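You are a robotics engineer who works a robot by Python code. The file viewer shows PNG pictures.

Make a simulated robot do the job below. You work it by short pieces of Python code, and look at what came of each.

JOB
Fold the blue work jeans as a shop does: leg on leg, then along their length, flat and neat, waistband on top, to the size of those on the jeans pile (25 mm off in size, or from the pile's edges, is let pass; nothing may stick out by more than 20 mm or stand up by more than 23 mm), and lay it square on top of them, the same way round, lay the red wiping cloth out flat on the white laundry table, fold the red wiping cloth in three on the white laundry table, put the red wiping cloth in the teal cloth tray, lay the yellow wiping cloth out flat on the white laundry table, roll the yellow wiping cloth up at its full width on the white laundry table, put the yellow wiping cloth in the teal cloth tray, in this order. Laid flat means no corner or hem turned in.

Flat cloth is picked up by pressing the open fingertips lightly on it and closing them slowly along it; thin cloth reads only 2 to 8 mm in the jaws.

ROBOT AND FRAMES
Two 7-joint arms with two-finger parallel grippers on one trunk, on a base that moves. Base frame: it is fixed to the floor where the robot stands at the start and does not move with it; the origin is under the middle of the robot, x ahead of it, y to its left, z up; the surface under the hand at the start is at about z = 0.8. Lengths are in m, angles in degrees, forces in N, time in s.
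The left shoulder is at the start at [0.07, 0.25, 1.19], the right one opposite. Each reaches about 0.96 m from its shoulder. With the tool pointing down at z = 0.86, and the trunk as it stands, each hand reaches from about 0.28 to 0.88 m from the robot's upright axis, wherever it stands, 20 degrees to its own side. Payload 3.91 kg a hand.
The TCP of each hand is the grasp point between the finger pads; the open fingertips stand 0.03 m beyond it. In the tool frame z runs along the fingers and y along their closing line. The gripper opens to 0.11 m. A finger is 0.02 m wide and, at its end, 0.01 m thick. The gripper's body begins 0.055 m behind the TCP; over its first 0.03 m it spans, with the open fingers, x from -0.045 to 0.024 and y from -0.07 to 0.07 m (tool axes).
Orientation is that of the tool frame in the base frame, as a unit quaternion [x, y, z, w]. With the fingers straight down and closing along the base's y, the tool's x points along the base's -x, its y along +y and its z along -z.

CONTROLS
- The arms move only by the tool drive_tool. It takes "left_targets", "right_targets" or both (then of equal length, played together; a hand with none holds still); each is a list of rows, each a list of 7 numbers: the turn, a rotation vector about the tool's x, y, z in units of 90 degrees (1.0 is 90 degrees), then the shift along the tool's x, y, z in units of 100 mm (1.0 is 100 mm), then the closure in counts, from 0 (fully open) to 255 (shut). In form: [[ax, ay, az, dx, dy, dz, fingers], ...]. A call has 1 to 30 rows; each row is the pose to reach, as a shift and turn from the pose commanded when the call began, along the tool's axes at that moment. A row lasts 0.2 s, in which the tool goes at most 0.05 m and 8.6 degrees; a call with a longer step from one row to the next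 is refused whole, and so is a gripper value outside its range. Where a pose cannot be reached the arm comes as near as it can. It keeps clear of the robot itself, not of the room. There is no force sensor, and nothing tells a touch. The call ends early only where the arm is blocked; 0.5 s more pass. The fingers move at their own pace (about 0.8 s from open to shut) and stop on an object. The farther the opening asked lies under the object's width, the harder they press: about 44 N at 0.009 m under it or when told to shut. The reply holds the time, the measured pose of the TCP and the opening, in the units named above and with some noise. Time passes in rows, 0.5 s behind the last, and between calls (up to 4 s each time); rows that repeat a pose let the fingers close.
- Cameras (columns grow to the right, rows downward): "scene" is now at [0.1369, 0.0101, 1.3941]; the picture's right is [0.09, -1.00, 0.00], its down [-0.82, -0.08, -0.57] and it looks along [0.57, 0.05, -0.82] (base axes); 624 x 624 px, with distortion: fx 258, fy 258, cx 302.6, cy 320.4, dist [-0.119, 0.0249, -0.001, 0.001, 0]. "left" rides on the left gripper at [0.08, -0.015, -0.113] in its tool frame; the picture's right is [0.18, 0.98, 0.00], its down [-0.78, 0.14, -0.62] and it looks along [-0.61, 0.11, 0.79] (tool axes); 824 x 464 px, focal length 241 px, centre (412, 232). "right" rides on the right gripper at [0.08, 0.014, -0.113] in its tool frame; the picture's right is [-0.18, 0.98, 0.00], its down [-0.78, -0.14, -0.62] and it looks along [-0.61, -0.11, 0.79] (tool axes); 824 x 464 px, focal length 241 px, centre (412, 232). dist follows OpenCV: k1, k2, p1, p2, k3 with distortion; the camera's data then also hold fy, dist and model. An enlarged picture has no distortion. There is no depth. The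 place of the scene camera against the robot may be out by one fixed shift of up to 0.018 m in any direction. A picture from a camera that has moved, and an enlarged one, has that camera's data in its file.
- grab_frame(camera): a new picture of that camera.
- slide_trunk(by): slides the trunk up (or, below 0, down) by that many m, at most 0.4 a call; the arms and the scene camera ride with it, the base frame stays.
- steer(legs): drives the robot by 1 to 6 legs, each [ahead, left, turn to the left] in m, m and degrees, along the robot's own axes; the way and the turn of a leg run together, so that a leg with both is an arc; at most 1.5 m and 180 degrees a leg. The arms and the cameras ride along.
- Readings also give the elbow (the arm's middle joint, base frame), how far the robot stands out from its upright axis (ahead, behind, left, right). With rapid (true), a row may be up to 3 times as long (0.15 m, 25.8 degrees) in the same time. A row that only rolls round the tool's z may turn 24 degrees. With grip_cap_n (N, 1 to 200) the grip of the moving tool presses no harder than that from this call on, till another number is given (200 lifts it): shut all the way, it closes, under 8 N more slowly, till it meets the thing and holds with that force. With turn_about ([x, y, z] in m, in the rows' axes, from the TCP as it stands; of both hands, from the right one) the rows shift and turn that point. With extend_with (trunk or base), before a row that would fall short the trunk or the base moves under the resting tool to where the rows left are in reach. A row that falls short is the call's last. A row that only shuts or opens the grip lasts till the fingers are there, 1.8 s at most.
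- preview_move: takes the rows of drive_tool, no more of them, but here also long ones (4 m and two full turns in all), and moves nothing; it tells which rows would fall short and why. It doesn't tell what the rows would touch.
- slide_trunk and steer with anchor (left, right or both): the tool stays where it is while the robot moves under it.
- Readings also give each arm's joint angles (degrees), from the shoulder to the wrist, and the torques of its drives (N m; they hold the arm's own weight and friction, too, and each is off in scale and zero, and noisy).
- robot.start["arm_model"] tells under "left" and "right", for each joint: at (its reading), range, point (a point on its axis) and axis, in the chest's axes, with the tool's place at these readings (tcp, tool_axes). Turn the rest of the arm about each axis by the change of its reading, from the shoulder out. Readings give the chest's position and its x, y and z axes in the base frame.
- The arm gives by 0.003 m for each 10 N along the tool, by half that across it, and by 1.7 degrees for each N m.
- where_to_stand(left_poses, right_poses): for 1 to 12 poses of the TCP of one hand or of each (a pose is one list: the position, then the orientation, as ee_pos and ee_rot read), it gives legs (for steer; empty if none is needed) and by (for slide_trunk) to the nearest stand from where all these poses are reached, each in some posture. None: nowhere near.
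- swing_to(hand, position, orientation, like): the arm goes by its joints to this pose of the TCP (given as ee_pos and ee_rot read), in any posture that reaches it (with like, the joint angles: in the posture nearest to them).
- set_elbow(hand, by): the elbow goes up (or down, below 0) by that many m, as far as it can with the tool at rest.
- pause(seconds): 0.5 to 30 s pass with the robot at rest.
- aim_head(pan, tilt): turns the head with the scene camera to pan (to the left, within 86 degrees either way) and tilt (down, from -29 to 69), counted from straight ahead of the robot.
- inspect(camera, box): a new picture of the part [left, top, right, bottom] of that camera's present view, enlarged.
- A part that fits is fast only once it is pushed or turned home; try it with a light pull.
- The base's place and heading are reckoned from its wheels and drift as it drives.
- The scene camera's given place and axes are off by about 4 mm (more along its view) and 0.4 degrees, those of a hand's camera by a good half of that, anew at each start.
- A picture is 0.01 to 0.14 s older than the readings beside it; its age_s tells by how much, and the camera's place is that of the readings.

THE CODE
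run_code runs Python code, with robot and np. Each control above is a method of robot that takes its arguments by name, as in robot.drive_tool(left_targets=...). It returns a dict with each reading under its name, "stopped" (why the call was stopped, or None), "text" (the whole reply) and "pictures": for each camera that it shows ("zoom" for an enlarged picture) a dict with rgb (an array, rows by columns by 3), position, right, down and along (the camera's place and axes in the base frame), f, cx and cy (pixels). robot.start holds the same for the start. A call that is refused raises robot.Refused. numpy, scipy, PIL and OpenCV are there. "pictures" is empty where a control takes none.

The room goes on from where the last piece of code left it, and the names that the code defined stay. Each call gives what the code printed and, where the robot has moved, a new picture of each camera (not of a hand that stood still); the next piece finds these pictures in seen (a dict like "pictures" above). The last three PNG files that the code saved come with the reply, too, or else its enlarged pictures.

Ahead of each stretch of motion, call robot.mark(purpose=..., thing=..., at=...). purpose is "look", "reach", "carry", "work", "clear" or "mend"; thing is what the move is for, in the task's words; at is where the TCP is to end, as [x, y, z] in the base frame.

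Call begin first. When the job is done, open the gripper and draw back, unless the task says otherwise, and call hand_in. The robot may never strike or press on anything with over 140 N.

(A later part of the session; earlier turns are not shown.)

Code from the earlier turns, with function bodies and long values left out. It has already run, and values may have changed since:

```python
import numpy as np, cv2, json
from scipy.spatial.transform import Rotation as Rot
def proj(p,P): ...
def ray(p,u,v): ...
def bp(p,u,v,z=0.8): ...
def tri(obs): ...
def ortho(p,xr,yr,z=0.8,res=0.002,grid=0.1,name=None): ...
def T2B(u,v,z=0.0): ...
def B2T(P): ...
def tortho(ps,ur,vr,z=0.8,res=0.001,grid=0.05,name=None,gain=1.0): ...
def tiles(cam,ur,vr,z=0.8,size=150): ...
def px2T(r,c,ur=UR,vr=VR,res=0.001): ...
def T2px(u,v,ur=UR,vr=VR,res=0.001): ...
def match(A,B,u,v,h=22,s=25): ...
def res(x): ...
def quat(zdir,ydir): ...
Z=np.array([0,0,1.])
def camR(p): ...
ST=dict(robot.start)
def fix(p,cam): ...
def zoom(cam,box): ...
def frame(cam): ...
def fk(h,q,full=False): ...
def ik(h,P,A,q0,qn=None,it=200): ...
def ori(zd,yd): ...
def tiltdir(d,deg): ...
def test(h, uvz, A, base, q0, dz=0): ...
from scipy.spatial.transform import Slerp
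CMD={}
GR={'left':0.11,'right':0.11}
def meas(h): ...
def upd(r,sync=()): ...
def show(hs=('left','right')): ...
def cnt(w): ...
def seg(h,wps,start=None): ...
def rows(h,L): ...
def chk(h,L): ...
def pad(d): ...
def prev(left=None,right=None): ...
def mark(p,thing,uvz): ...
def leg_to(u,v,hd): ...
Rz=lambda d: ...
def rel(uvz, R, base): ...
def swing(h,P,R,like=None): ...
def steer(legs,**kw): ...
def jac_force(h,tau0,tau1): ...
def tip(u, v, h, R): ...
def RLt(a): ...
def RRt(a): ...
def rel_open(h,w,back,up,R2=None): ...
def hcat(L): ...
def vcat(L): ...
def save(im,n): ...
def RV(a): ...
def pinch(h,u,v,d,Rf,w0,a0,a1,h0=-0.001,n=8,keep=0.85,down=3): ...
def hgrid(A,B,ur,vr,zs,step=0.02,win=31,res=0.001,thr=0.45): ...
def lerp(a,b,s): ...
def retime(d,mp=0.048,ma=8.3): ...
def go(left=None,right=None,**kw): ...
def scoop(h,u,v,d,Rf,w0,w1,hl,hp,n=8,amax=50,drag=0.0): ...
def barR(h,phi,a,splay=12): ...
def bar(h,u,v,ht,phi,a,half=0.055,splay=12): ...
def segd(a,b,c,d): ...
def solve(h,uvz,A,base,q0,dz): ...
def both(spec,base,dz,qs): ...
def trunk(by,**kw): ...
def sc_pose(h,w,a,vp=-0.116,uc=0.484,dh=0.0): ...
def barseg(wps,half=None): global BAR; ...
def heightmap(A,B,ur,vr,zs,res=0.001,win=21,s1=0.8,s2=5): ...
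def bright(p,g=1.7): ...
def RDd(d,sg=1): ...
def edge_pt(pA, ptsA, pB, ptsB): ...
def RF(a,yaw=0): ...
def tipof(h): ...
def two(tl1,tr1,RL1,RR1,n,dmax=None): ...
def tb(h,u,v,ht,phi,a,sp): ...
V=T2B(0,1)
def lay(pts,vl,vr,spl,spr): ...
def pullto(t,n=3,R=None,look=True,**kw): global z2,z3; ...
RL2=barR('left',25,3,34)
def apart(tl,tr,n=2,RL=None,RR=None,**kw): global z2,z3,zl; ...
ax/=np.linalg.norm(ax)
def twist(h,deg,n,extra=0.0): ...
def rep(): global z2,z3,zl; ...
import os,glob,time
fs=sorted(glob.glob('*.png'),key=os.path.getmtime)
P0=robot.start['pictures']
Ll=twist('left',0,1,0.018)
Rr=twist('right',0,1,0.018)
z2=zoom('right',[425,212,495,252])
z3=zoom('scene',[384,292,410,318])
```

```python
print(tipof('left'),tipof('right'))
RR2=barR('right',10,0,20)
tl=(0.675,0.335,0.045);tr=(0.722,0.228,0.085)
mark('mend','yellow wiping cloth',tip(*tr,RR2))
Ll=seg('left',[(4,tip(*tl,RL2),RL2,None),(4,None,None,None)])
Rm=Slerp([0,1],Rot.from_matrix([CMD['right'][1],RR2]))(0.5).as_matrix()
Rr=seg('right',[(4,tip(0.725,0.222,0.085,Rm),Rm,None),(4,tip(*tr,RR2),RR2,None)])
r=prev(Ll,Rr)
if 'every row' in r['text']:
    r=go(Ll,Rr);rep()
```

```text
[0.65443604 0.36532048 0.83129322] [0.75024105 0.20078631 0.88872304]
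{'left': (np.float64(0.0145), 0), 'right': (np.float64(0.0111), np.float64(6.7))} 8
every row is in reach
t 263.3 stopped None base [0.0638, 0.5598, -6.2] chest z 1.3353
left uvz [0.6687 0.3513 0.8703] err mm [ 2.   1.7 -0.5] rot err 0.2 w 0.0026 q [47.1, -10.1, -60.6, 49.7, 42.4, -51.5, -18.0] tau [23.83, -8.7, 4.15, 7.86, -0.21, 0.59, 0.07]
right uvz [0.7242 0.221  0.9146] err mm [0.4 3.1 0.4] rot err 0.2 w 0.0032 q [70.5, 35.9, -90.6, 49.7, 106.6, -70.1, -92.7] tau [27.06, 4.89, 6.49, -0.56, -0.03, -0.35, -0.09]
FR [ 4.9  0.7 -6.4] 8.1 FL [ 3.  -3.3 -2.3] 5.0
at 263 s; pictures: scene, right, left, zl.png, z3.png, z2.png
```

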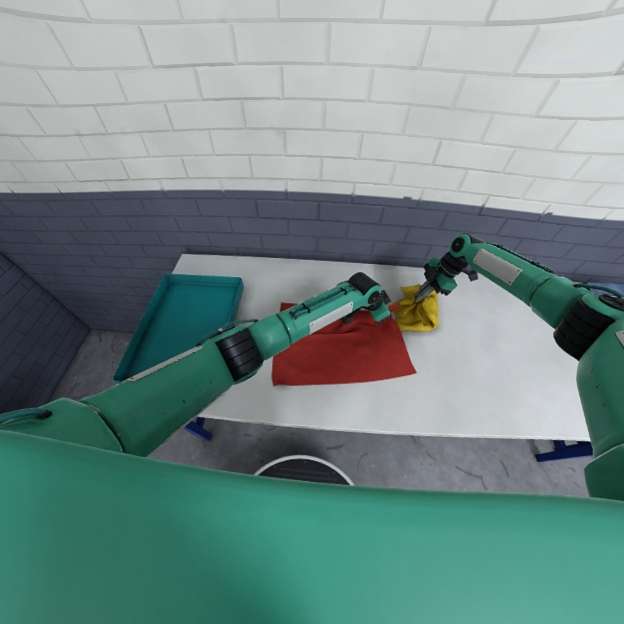

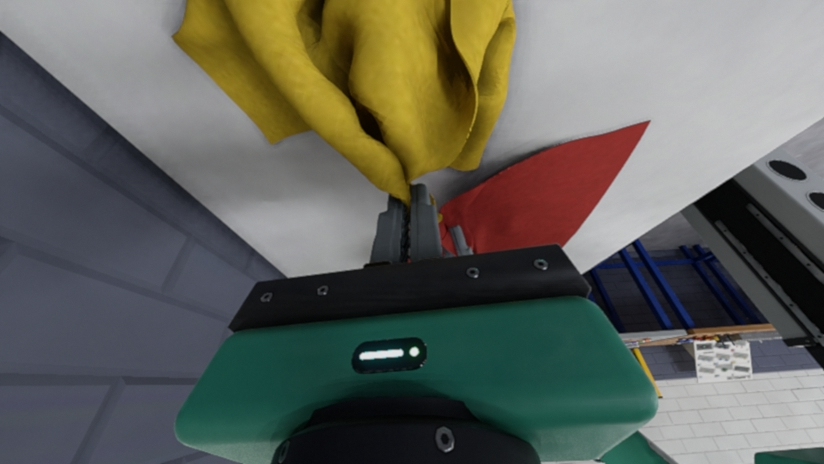

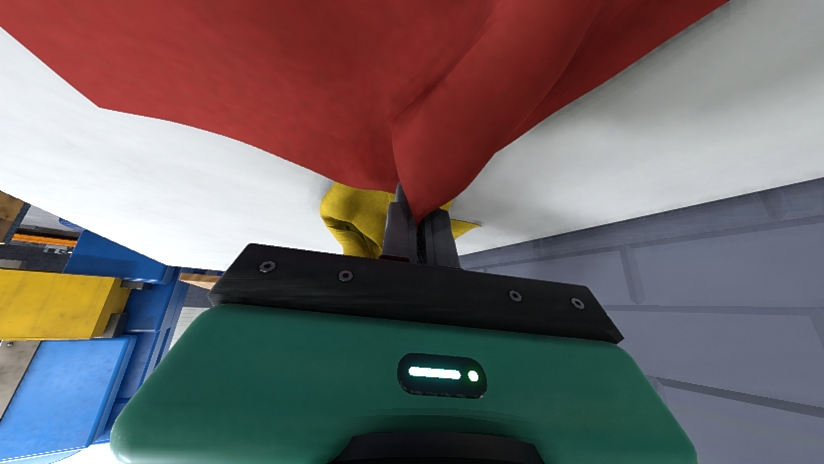

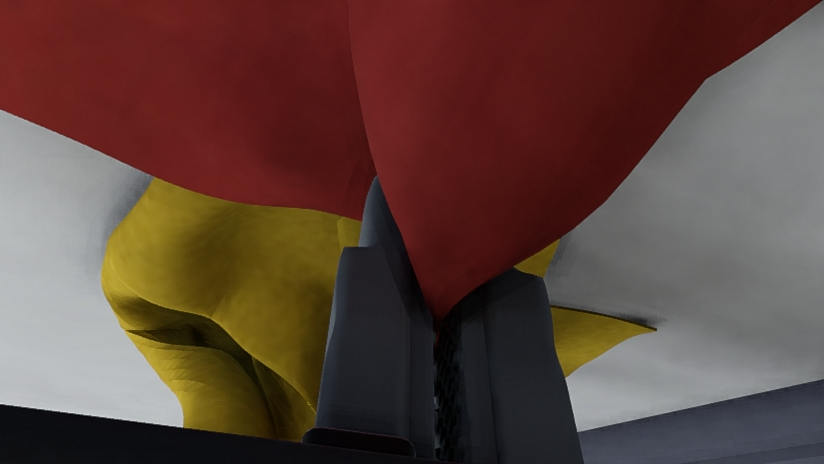

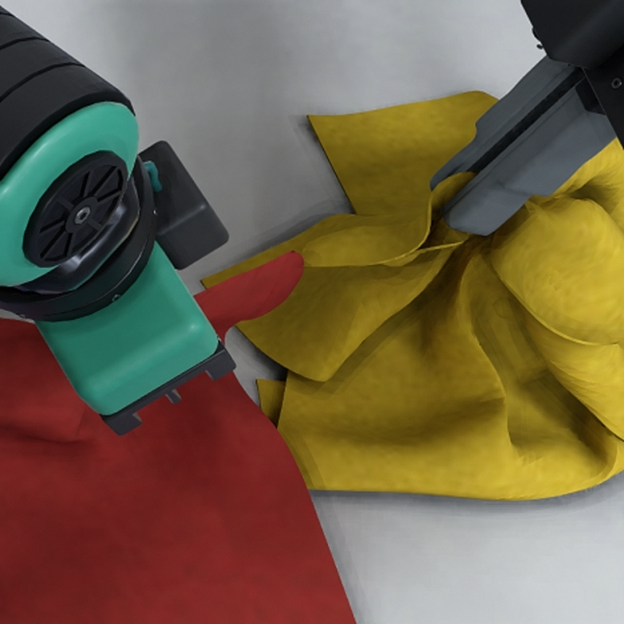

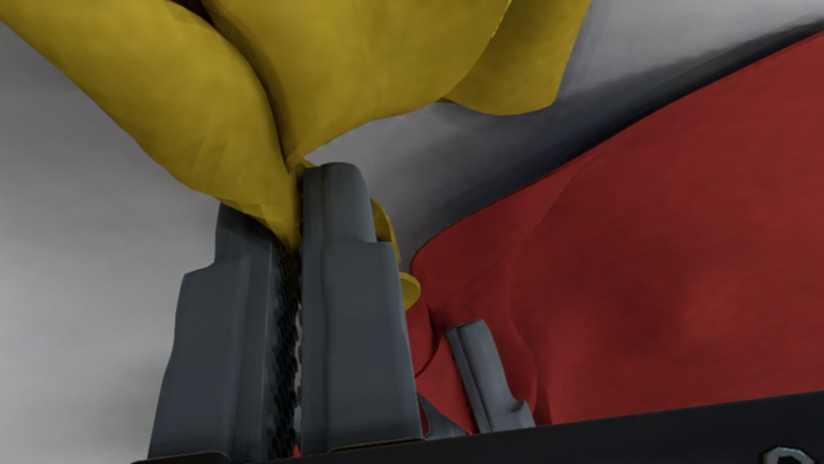

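```python
RR3=barR('right',20,0,16)
tl=(0.665,0.345,0.04)
mark('mend','yellow wiping cloth',tip(0.70,0.275,0.085,RR3))
Ll=seg('left',[(3,tip(*tl,RL2),RL2,None)])
Rr=seg('right',[(3,tip(0.715,0.232,0.04,RR2),RR2,None),(2,None,None,0.035),(2,tip(0.712,0.24,0.085,RR3),RR3,0.05),(2,tip(0.70,0.275,0.09,RR3),RR3,0.05)])
r=prev(Ll,Rr)
if 'every row' in r['text']:
    r=go(Ll,Rr);rep()
```

```text
{'left': (np.float64(0.005), 0), 'right': (np.float64(0.025), np.float64(5.4))} 9
every row is in reach
t 271.3 stopped None base [0.0638, 0.5598, -6.2] chest z 1.3348
left uvz [0.6583 0.3621 0.8657] err mm [ 1.6  2.4 -0.1] rot err 0.2 w 0.0026 q [45.4, -7.9, -60.9, 53.7, 41.4, -52.2, -16.7] tau [23.0, -7.43, 4.15, 7.41, -0.13, 0.68, 0.06]
right uvz [0.7044 0.2711 0.9214] err mm [1.6 3.8 1.6] rot err 0.3 w 0.0496 q [72.7, 35.6, -94.6, 59.6, 101.9, -69.6, -90.6] tau [26.76, 4.04, 7.99, -0.28, 0.03, -0.31, -0.15]
FR [ 4.2 -0.  -6.5] 7.7 FL [ 3.5 -4.9 -1.7] 6.2
at 271 s; pictures: scene, right, left, zl.png, z3.png, z2.png
```

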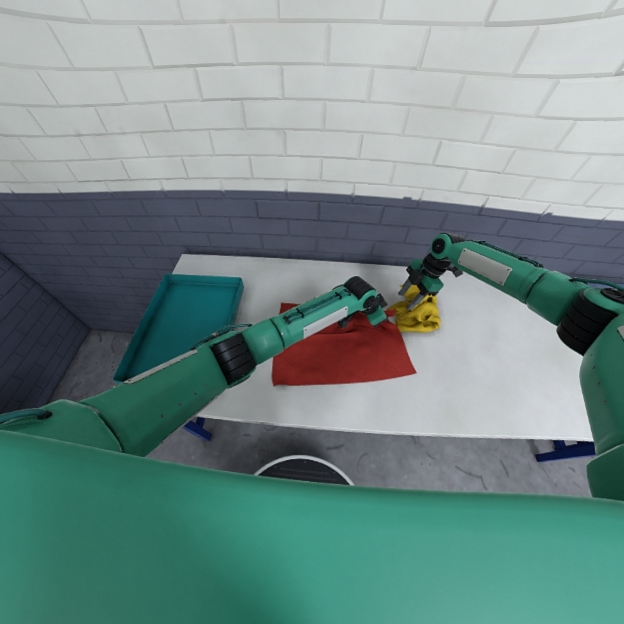

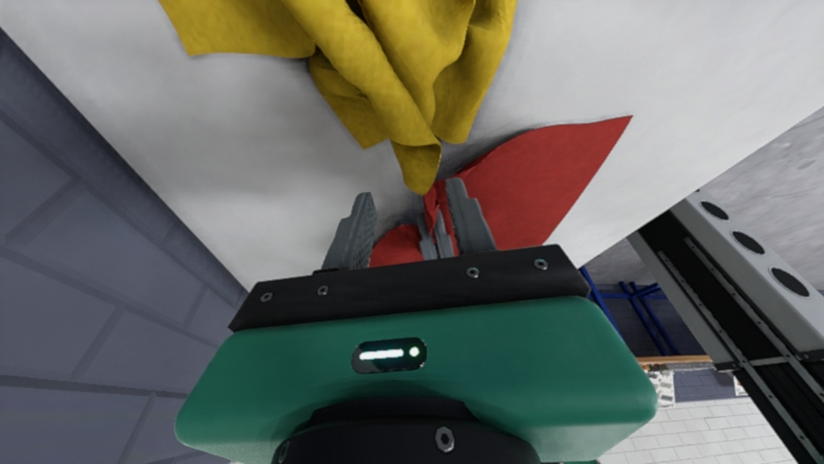

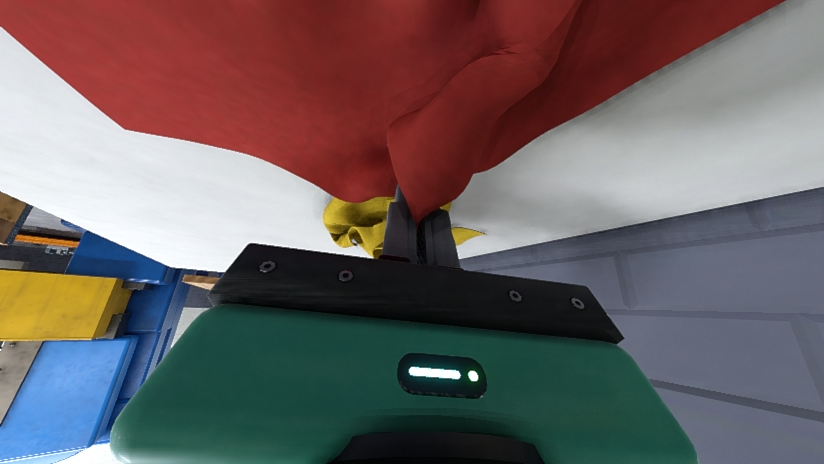

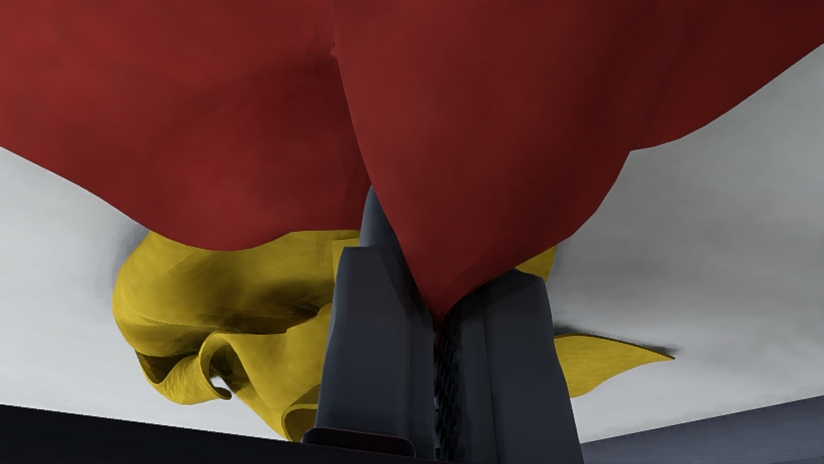

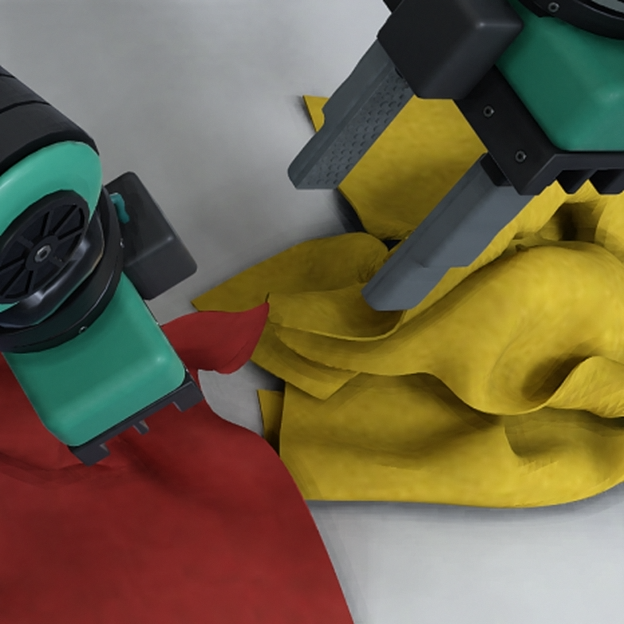

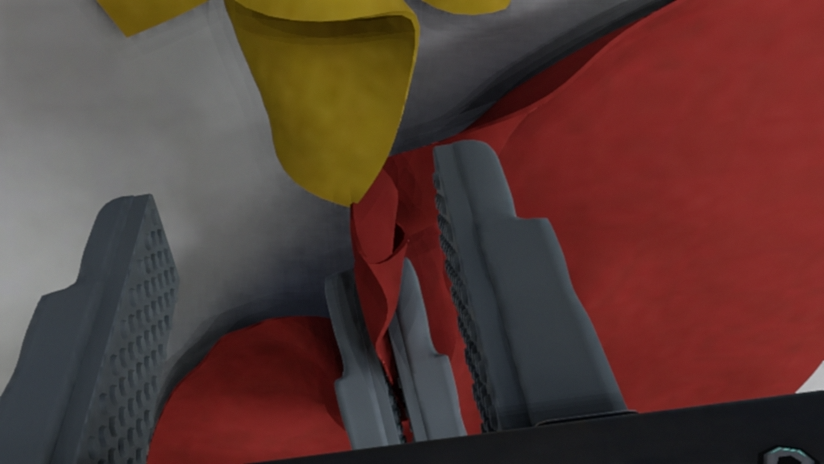

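```python
z4=zoom('right',[390,175,460,215]);save(z4['rgb'],'z4.png')
z5=zoom('scene',[385,300,411,326]);save(z5['rgb'],'z5.png')
X,e=tri([(z2,352,204),(z3,268,303)]);print(B2T(X),e)
```

```text
[0.68585571 0.29814969 0.86401753] [0.00015394280188552105, 0.00015394280188551327]
at 271 s; pictures: z4.png, z5.png
```

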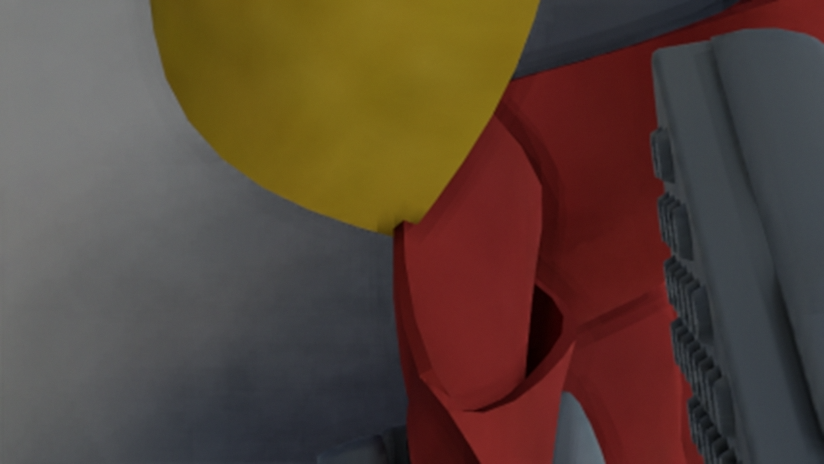

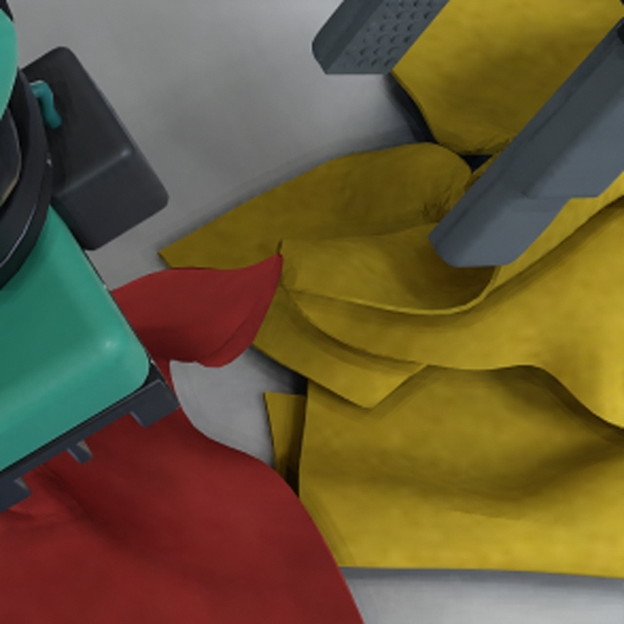

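```python
J=X.copy()
Pt=J-RR3@np.array([-0.0115,0,0.004])
mark('mend','yellow wiping cloth',B2T(Pt))
Rr=seg('right',[(1,B2T((CMD['right'][0]+Pt)/2+0.012*Z),RR3,0.066),(3,B2T(Pt-0.003*V),RR3,0.066)])
r=prev(right=Rr)
if 'every row' in r['text']:
    r=go(right=Rr);rep()
```

```text
{'right': (np.float64(0.0195), np.float64(0.0))} 4
every row is in reach
t 272.4 stopped None base [0.0638, 0.5598, -6.2] chest z 1.3345
right uvz [0.6906 0.2865 0.8654] err mm [0.6 2.8 0.7] rot err 0.3 w 0.066 q [68.5, 32.9, -95.9, 56.7, 101.5, -64.9, -91.4] tau [26.17, 3.98, 7.08, -0.06, -0.01, -0.18, -0.09]
FR [ 4.5 -0.  -5.9] 7.4 FL [ 2.4 -4.2 -1.7] 5.1
at 272 s; pictures: scene, right, zl.png, z3.png, z2.png
```

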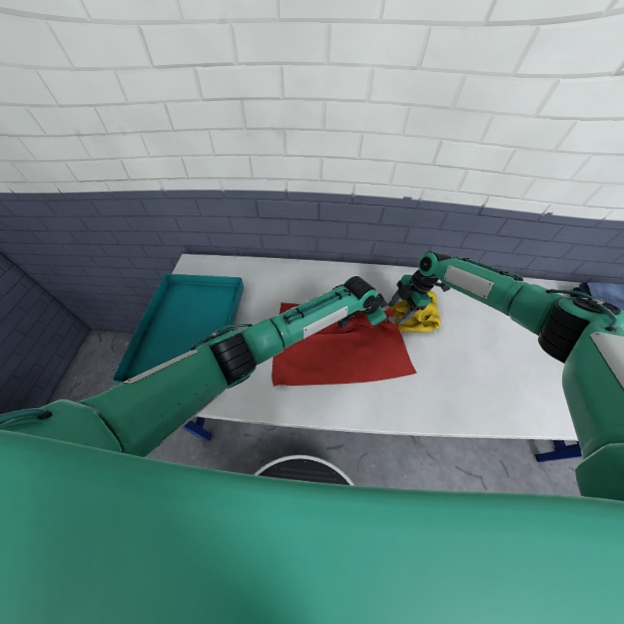

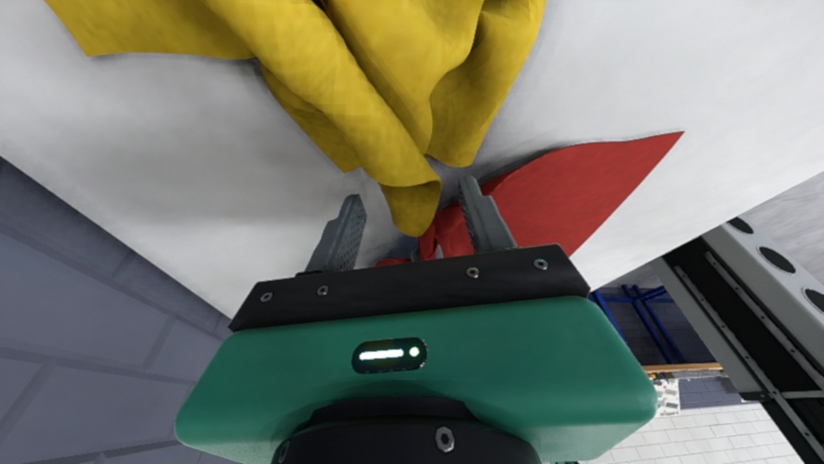

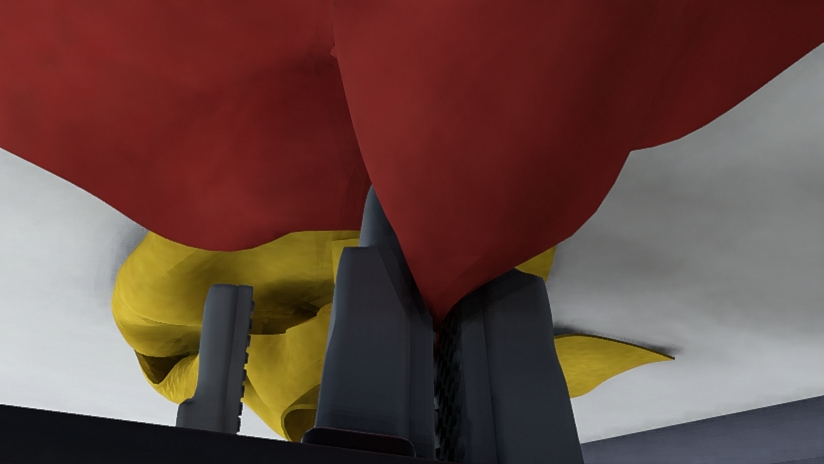

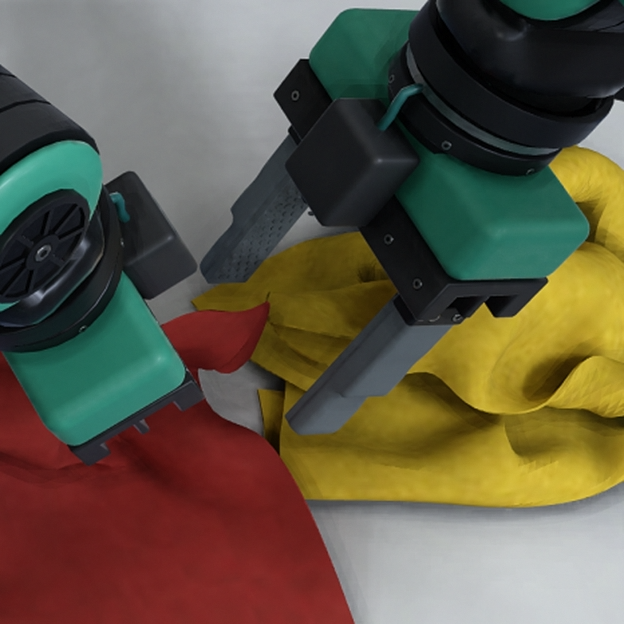

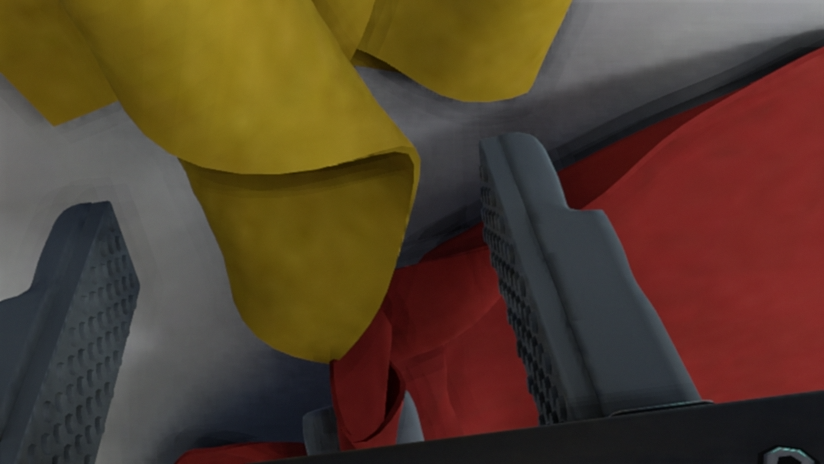

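```python
X2,e=tri([(z2,333,361),(z4,403,228)]);X3,e3=tri([(z2,333,361),(z3,268,303)])
P,R=meas('right')
print(R.T@(X2-P),e,R.T@(X3-P),e3)
```

```text
[-0.01350967  0.00087671  0.00786737] [0.0001806784318399029, 0.00018067843184000734] [-0.01169534  0.00088472  0.00515438] [0.0004974173030571683, 0.0004974173030571369]
at 272 s; pictures: none, as the robot has not moved
```

```python
P,R=CMD['right'];P1=P-0.001*R[:,0]
mark('mend','yellow wiping cloth',B2T(P1))
r=go(right=seg('right',[(5,B2T(P1),None,0.0),(1,None,None,0.0)]));rep();tauR=np.array(ST['right_joint torques']);tauL=np.array(ST['left_joint torques'])
```

```text
t 288.6 stopped None base [0.0638, 0.5598, -6.2] chest z 1.3344
right uvz [0.6914 0.288  0.8659] err mm [1.7 3.4 0.9] rot err 0.2 w 0.0045 q [68.5, 33.0, -95.9, 57.3, 101.1, -64.7, -90.9] tau [26.6, 4.06, 7.21, -0.4, -0.01, -0.21, -0.15]
FR [ 3.9  0.2 -6.1] 7.2 FL [ 3.  -3.9 -1.8] 5.2
at 289 s; pictures: scene, right, zl.png, z3.png, z2.png
```

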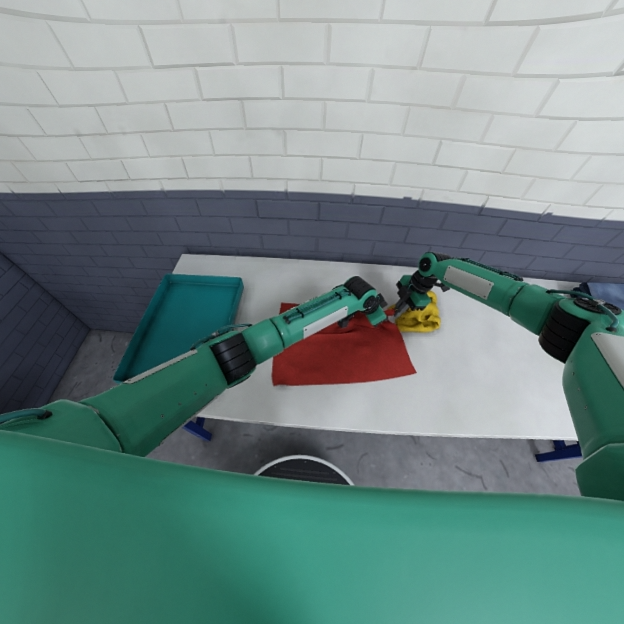

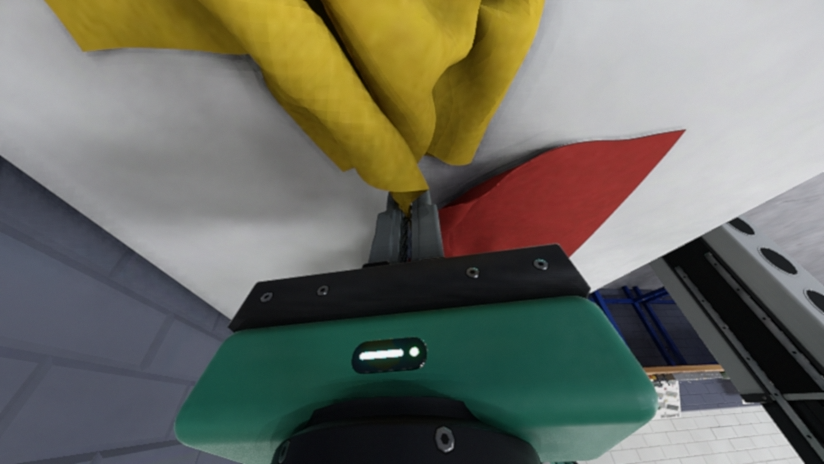

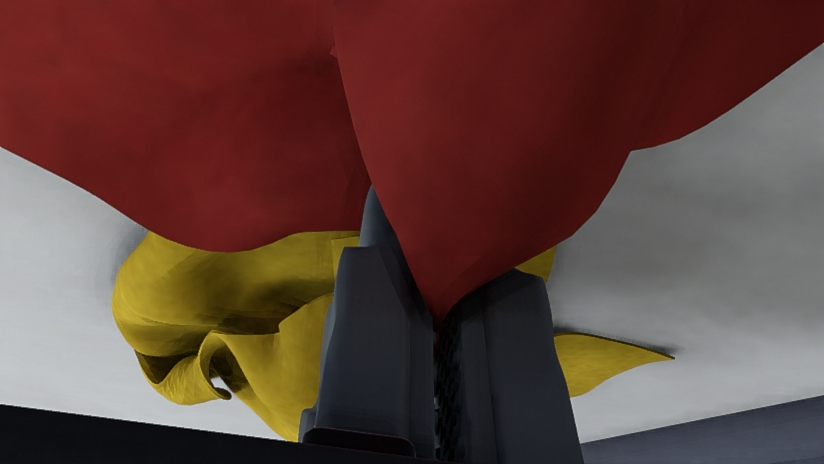

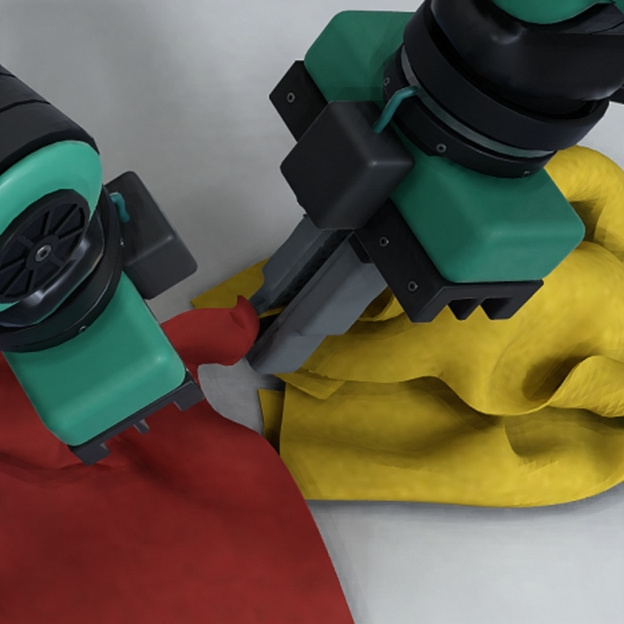

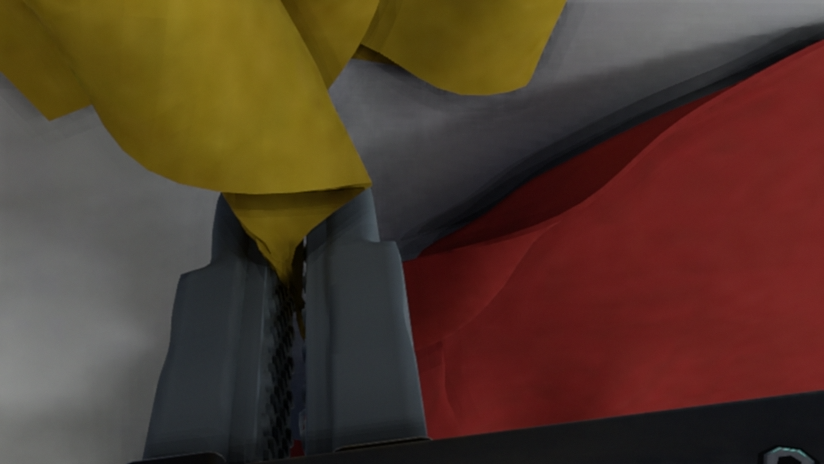

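```python
def roll(h,deg,n,extra=0.0,piv=(-0.013,0,0.005),start=None):
    P,R=CMD[h] if start is None else start[:2];C=P+R@np.array(piv);out=[]
    for s in np.linspace(0,1,n+1)[1:]:
        R1=R@Rot.from_rotvec([0,0,np.radians(deg*s)]).as_matrix()
        out.append((C-R1@np.array(piv)+ax*extra*s*(1 if h=='right' else -1),R1,GR[h]))
    return out
L=roll('right',-80,10,0.02)
r=prev(right=L)
if 'every row' in r['text']:
    mark('mend','yellow wiping cloth',B2T(L[-1][0]))
    r=go(right=L);rep()
```

```text
{'right': (np.float64(0.003), np.float64(8.0))} 10
every row is in reach
t 291.1 stopped None base [0.0638, 0.5598, -6.2] chest z 1.3344
right uvz [0.7085 0.2896 0.8714] err mm [-1.4  6.8  0.5] rot err 1.6 w 0.0023 q [62.8, 30.0, -80.3, 51.8, 90.4, -72.4, -171.5] tau [27.12, 8.58, 6.3, -1.98, -1.27, -0.43, -0.39]
FR [ 1.   5.7 -1.2] 5.9 FL [ 0.1 -6.6  0.1] 6.6
at 291 s; pictures: scene, right, zl.png, z3.png, z2.png
```

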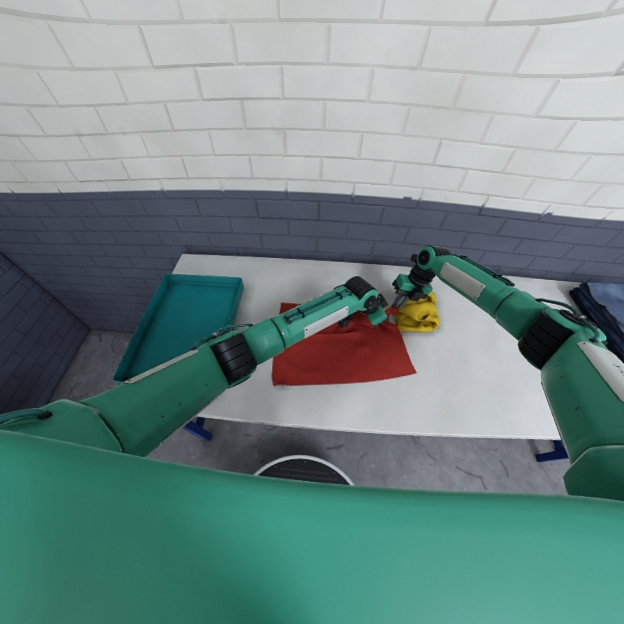

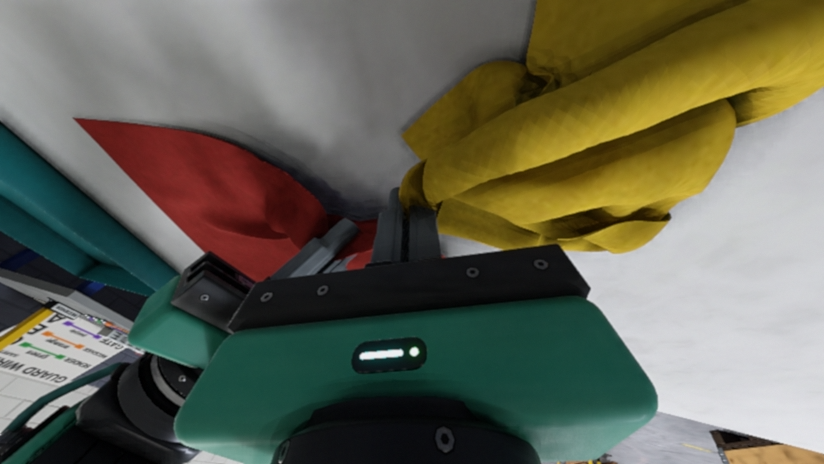

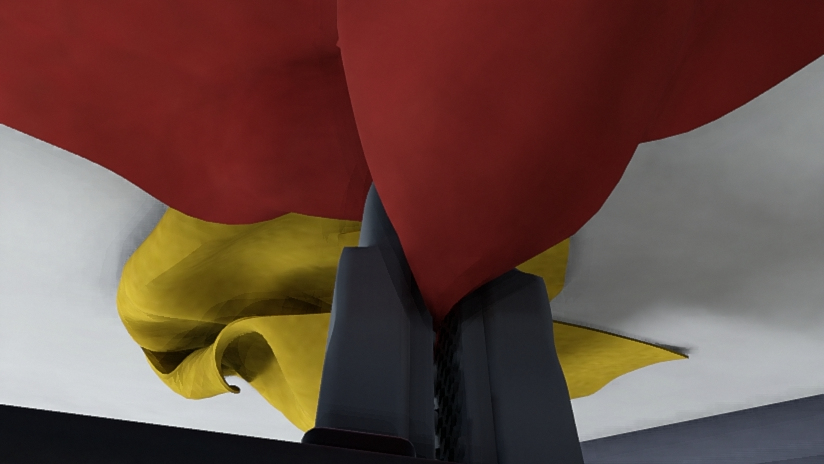

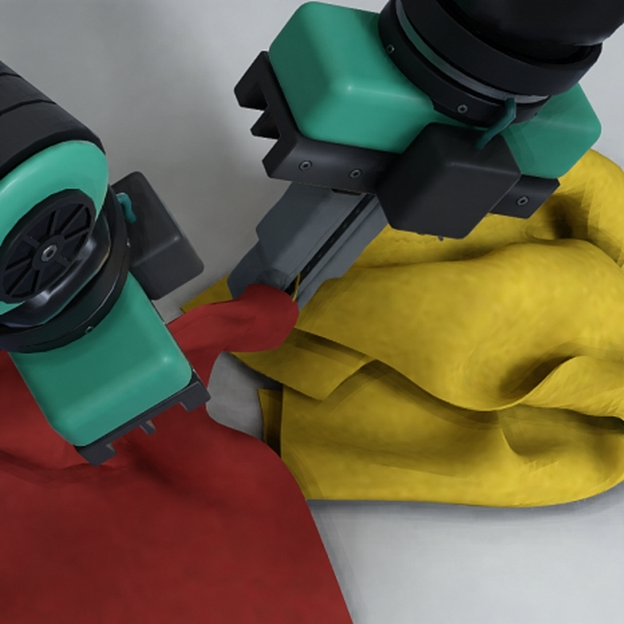

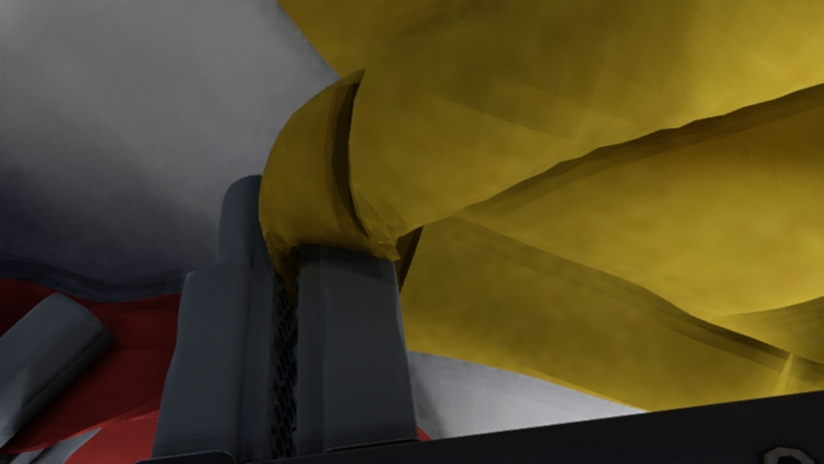

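```python
Ll=twist('left',0,3,0.015);Rr=twist('right',0,3,0.015)
mark('mend','yellow wiping cloth',B2T(Rr[-1][0]))
r=go(Ll,Rr);rep()
z5=zoom('scene',[385,298,411,324]);save(z5['rgb'],'z5.png')
```

```text
STOPPED None ['right hand out of reach, approached as far as the arm can: row 1 (row 1: joint 7 at its end (1 is at the shoulder); short by 0.003 m and 0.0 degrees)']
t 291.7 stopped None base [0.0638, 0.5598, -6.2] chest z 1.3331
left uvz [0.6555 0.3622 0.8647] err mm [ 7.6 -9.4  1.1] rot err 0.5 w 0.0026 q [45.1, -7.5, -61.0, 54.7, 41.3, -52.4, -16.4] tau [20.77, -0.17, 4.54, 5.31, -0.71, -0.94, 0.19]
right uvz [0.7113 0.2892 0.8715] err mm [-7.5 18.3 -1.7] rot err 1.6 w 0.0021 q [62.2, 29.9, -78.5, 51.9, 89.2, -73.1, -171.4] tau [28.61, 12.74, 6.39, -2.24, -1.78, -0.49, -0.43]
FR [ 4.  10.4 -5.8] 12.6 FL [  7.  -14.4  -2.1] 16.1
at 292 s; pictures: scene, z3.png, z2.png, z5.png
```

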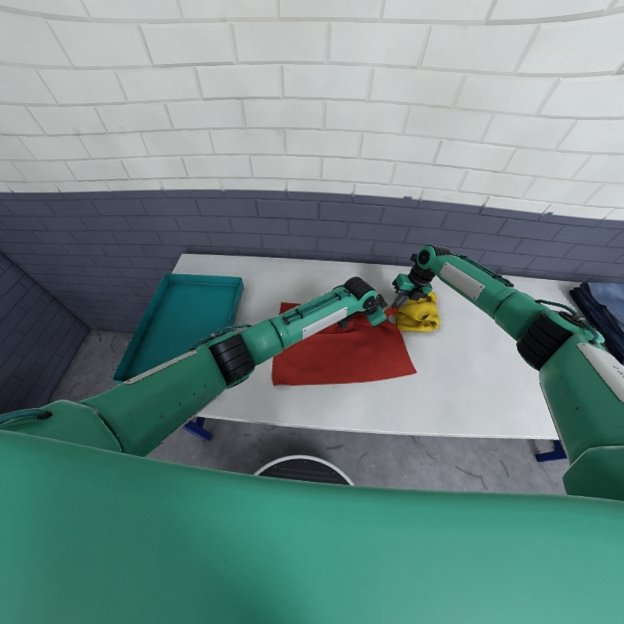

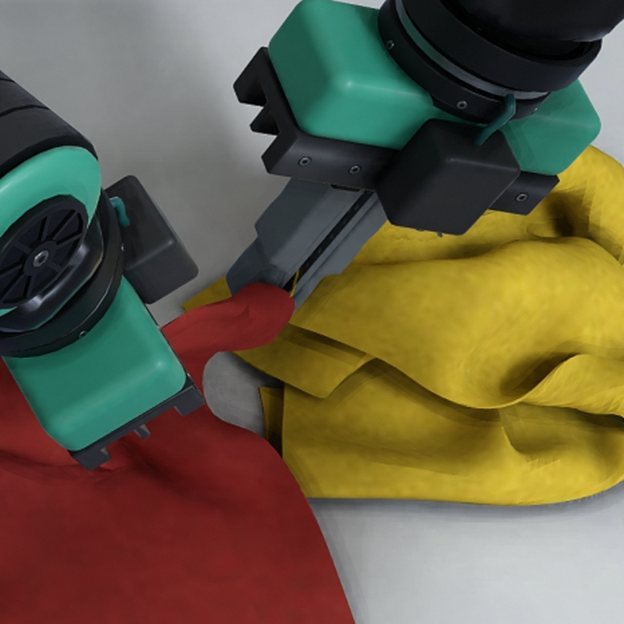

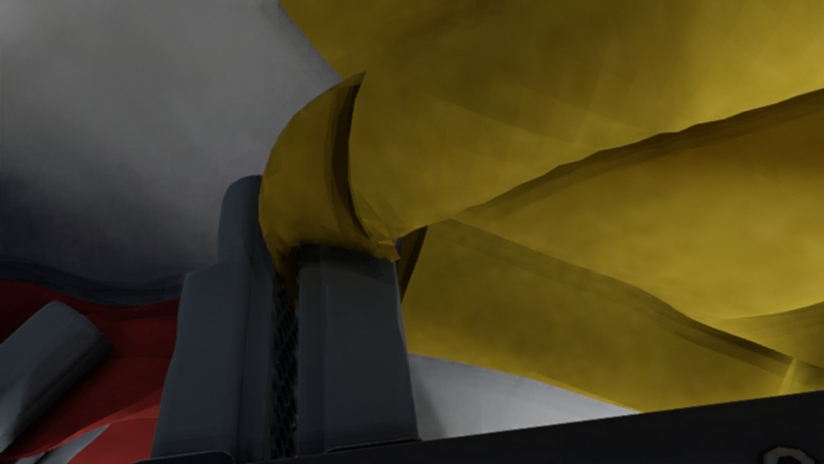

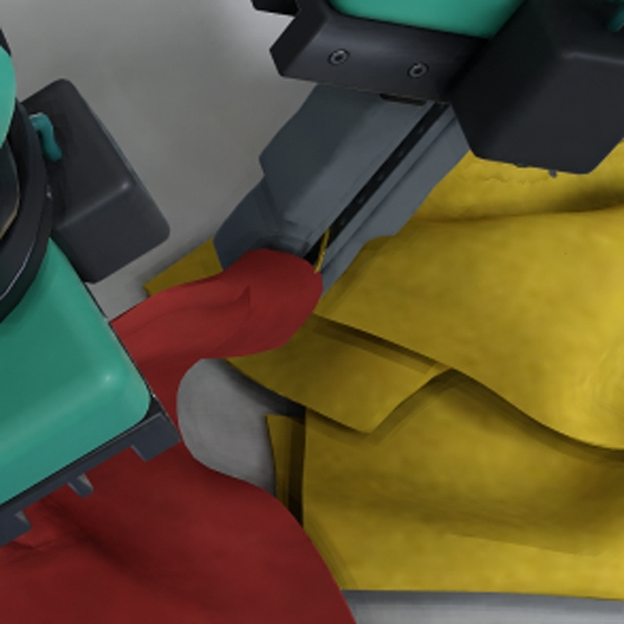

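```python
Ll=twist('left',0,3,0.03)
mark('mend','red wiping cloth',B2T(Ll[-1][0]))
r=go(Ll);rep()
z5=zoom('scene',[385,298,411,324]);save(z5['rgb'],'z5.png')
```

```text
t 292.8 stopped None base [0.0638, 0.5598, -6.2] chest z 1.3331
left uvz [0.6403 0.379  0.865 ] err mm [ 2.4 -7.1  4.8] rot err 0.9 w 0.0026 q [42.8, -4.0, -61.1, 61.3, 39.5, -53.2, -14.1] tau [11.79, 9.66, 1.33, 1.19, -0.36, -5.69, -0.11]
FR [-14.5  29.7  -4.9] 33.4 FL [ 24.3 -34.4  -0.2] 42.1
at 293 s; pictures: scene, right, left, z3.png, z2.png, z5.png
```

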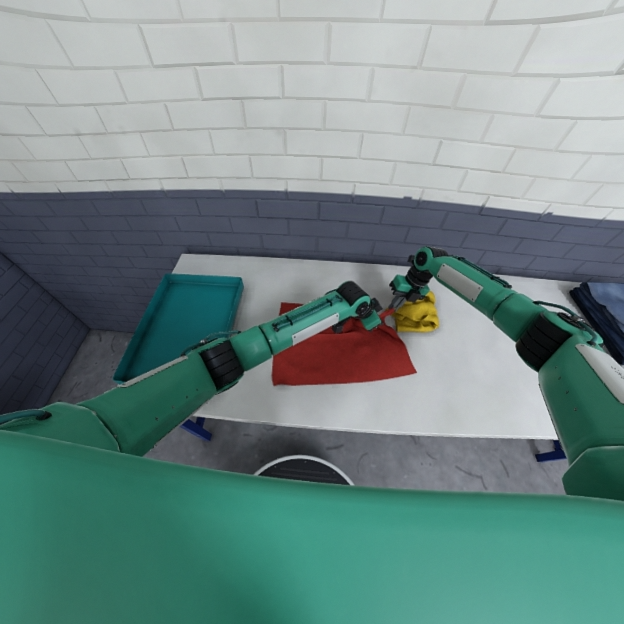

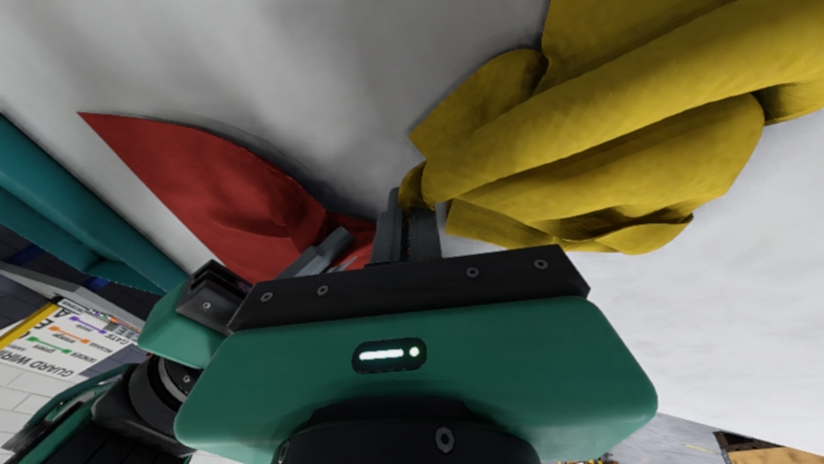

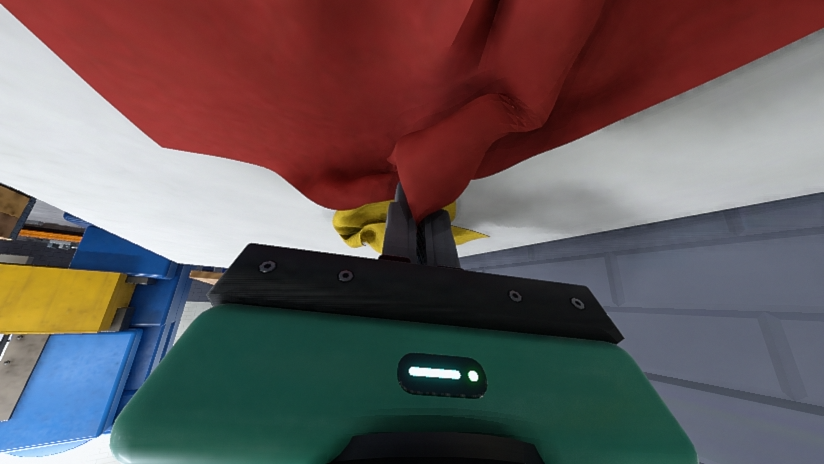

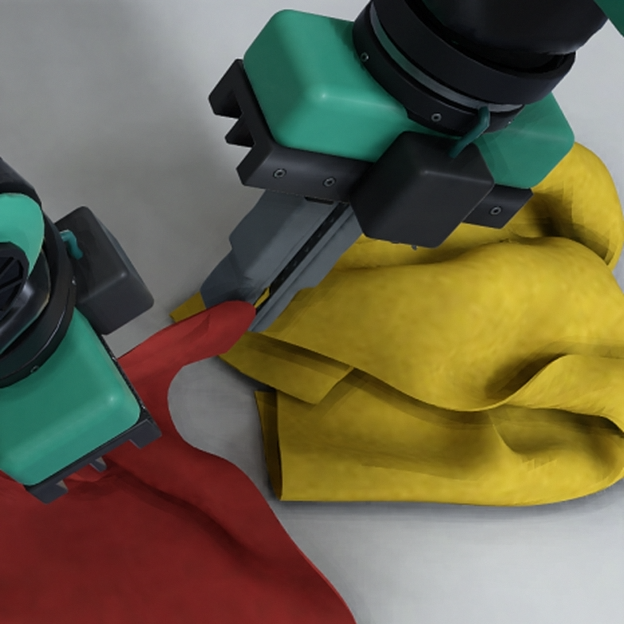

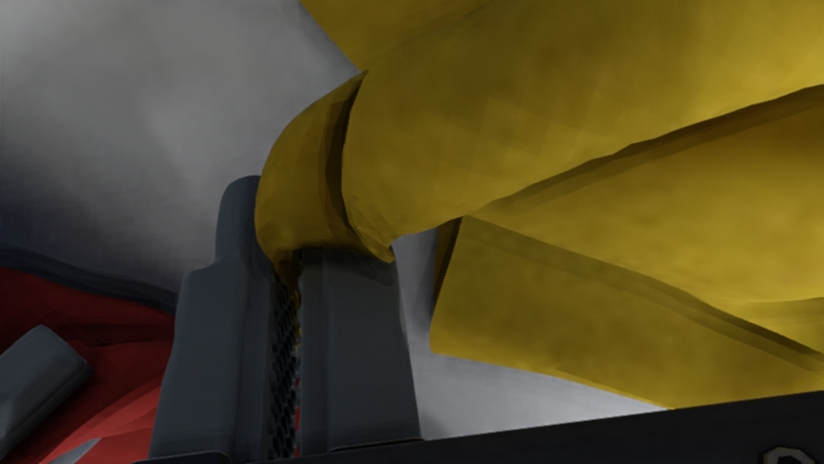

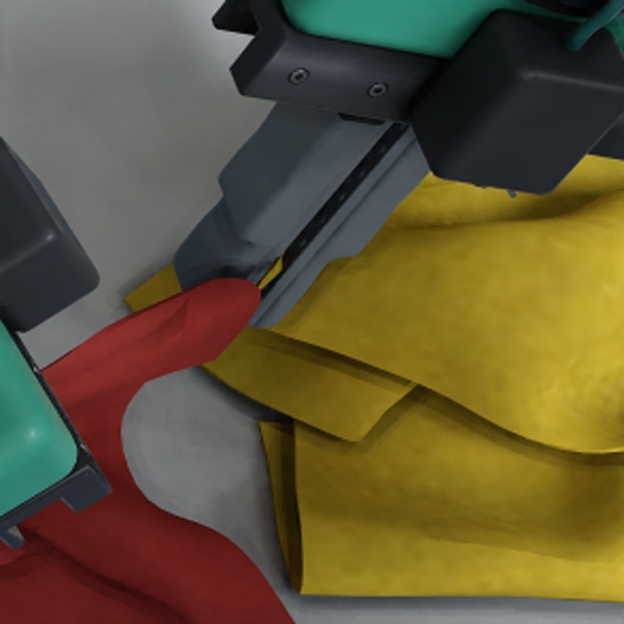

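```python
Ll=twist('left',0,3,-0.035)
mark('mend','red wiping cloth',B2T(Ll[-1][0]))
r=go(Ll)
im=P0['scene']['rgb'][240:290,115:175];save(cv2.resize(im,None,fx=14,fy=14,interpolation=cv2.INTER_CUBIC),'st.png')
save(P0['left']['rgb'],'st2.png');save(P0['right']['rgb'],'st3.png')
```

```text
t 294.0 stopped None base [0.0638, 0.5598, -6.2] chest z 1.3331
left uvz [0.6578 0.361  0.8659] err mm [-0.6  2.8  0.4] rot err 0.2 w 0.0025 q [45.4, -8.1, -60.7, 53.7, 41.3, -52.4, -16.8] tau [22.86, -3.16, 4.98, 5.49, -0.55, -0.16, 0.07]
at 294 s; pictures: scene, right, left, st.png, st2.png, st3.png
```

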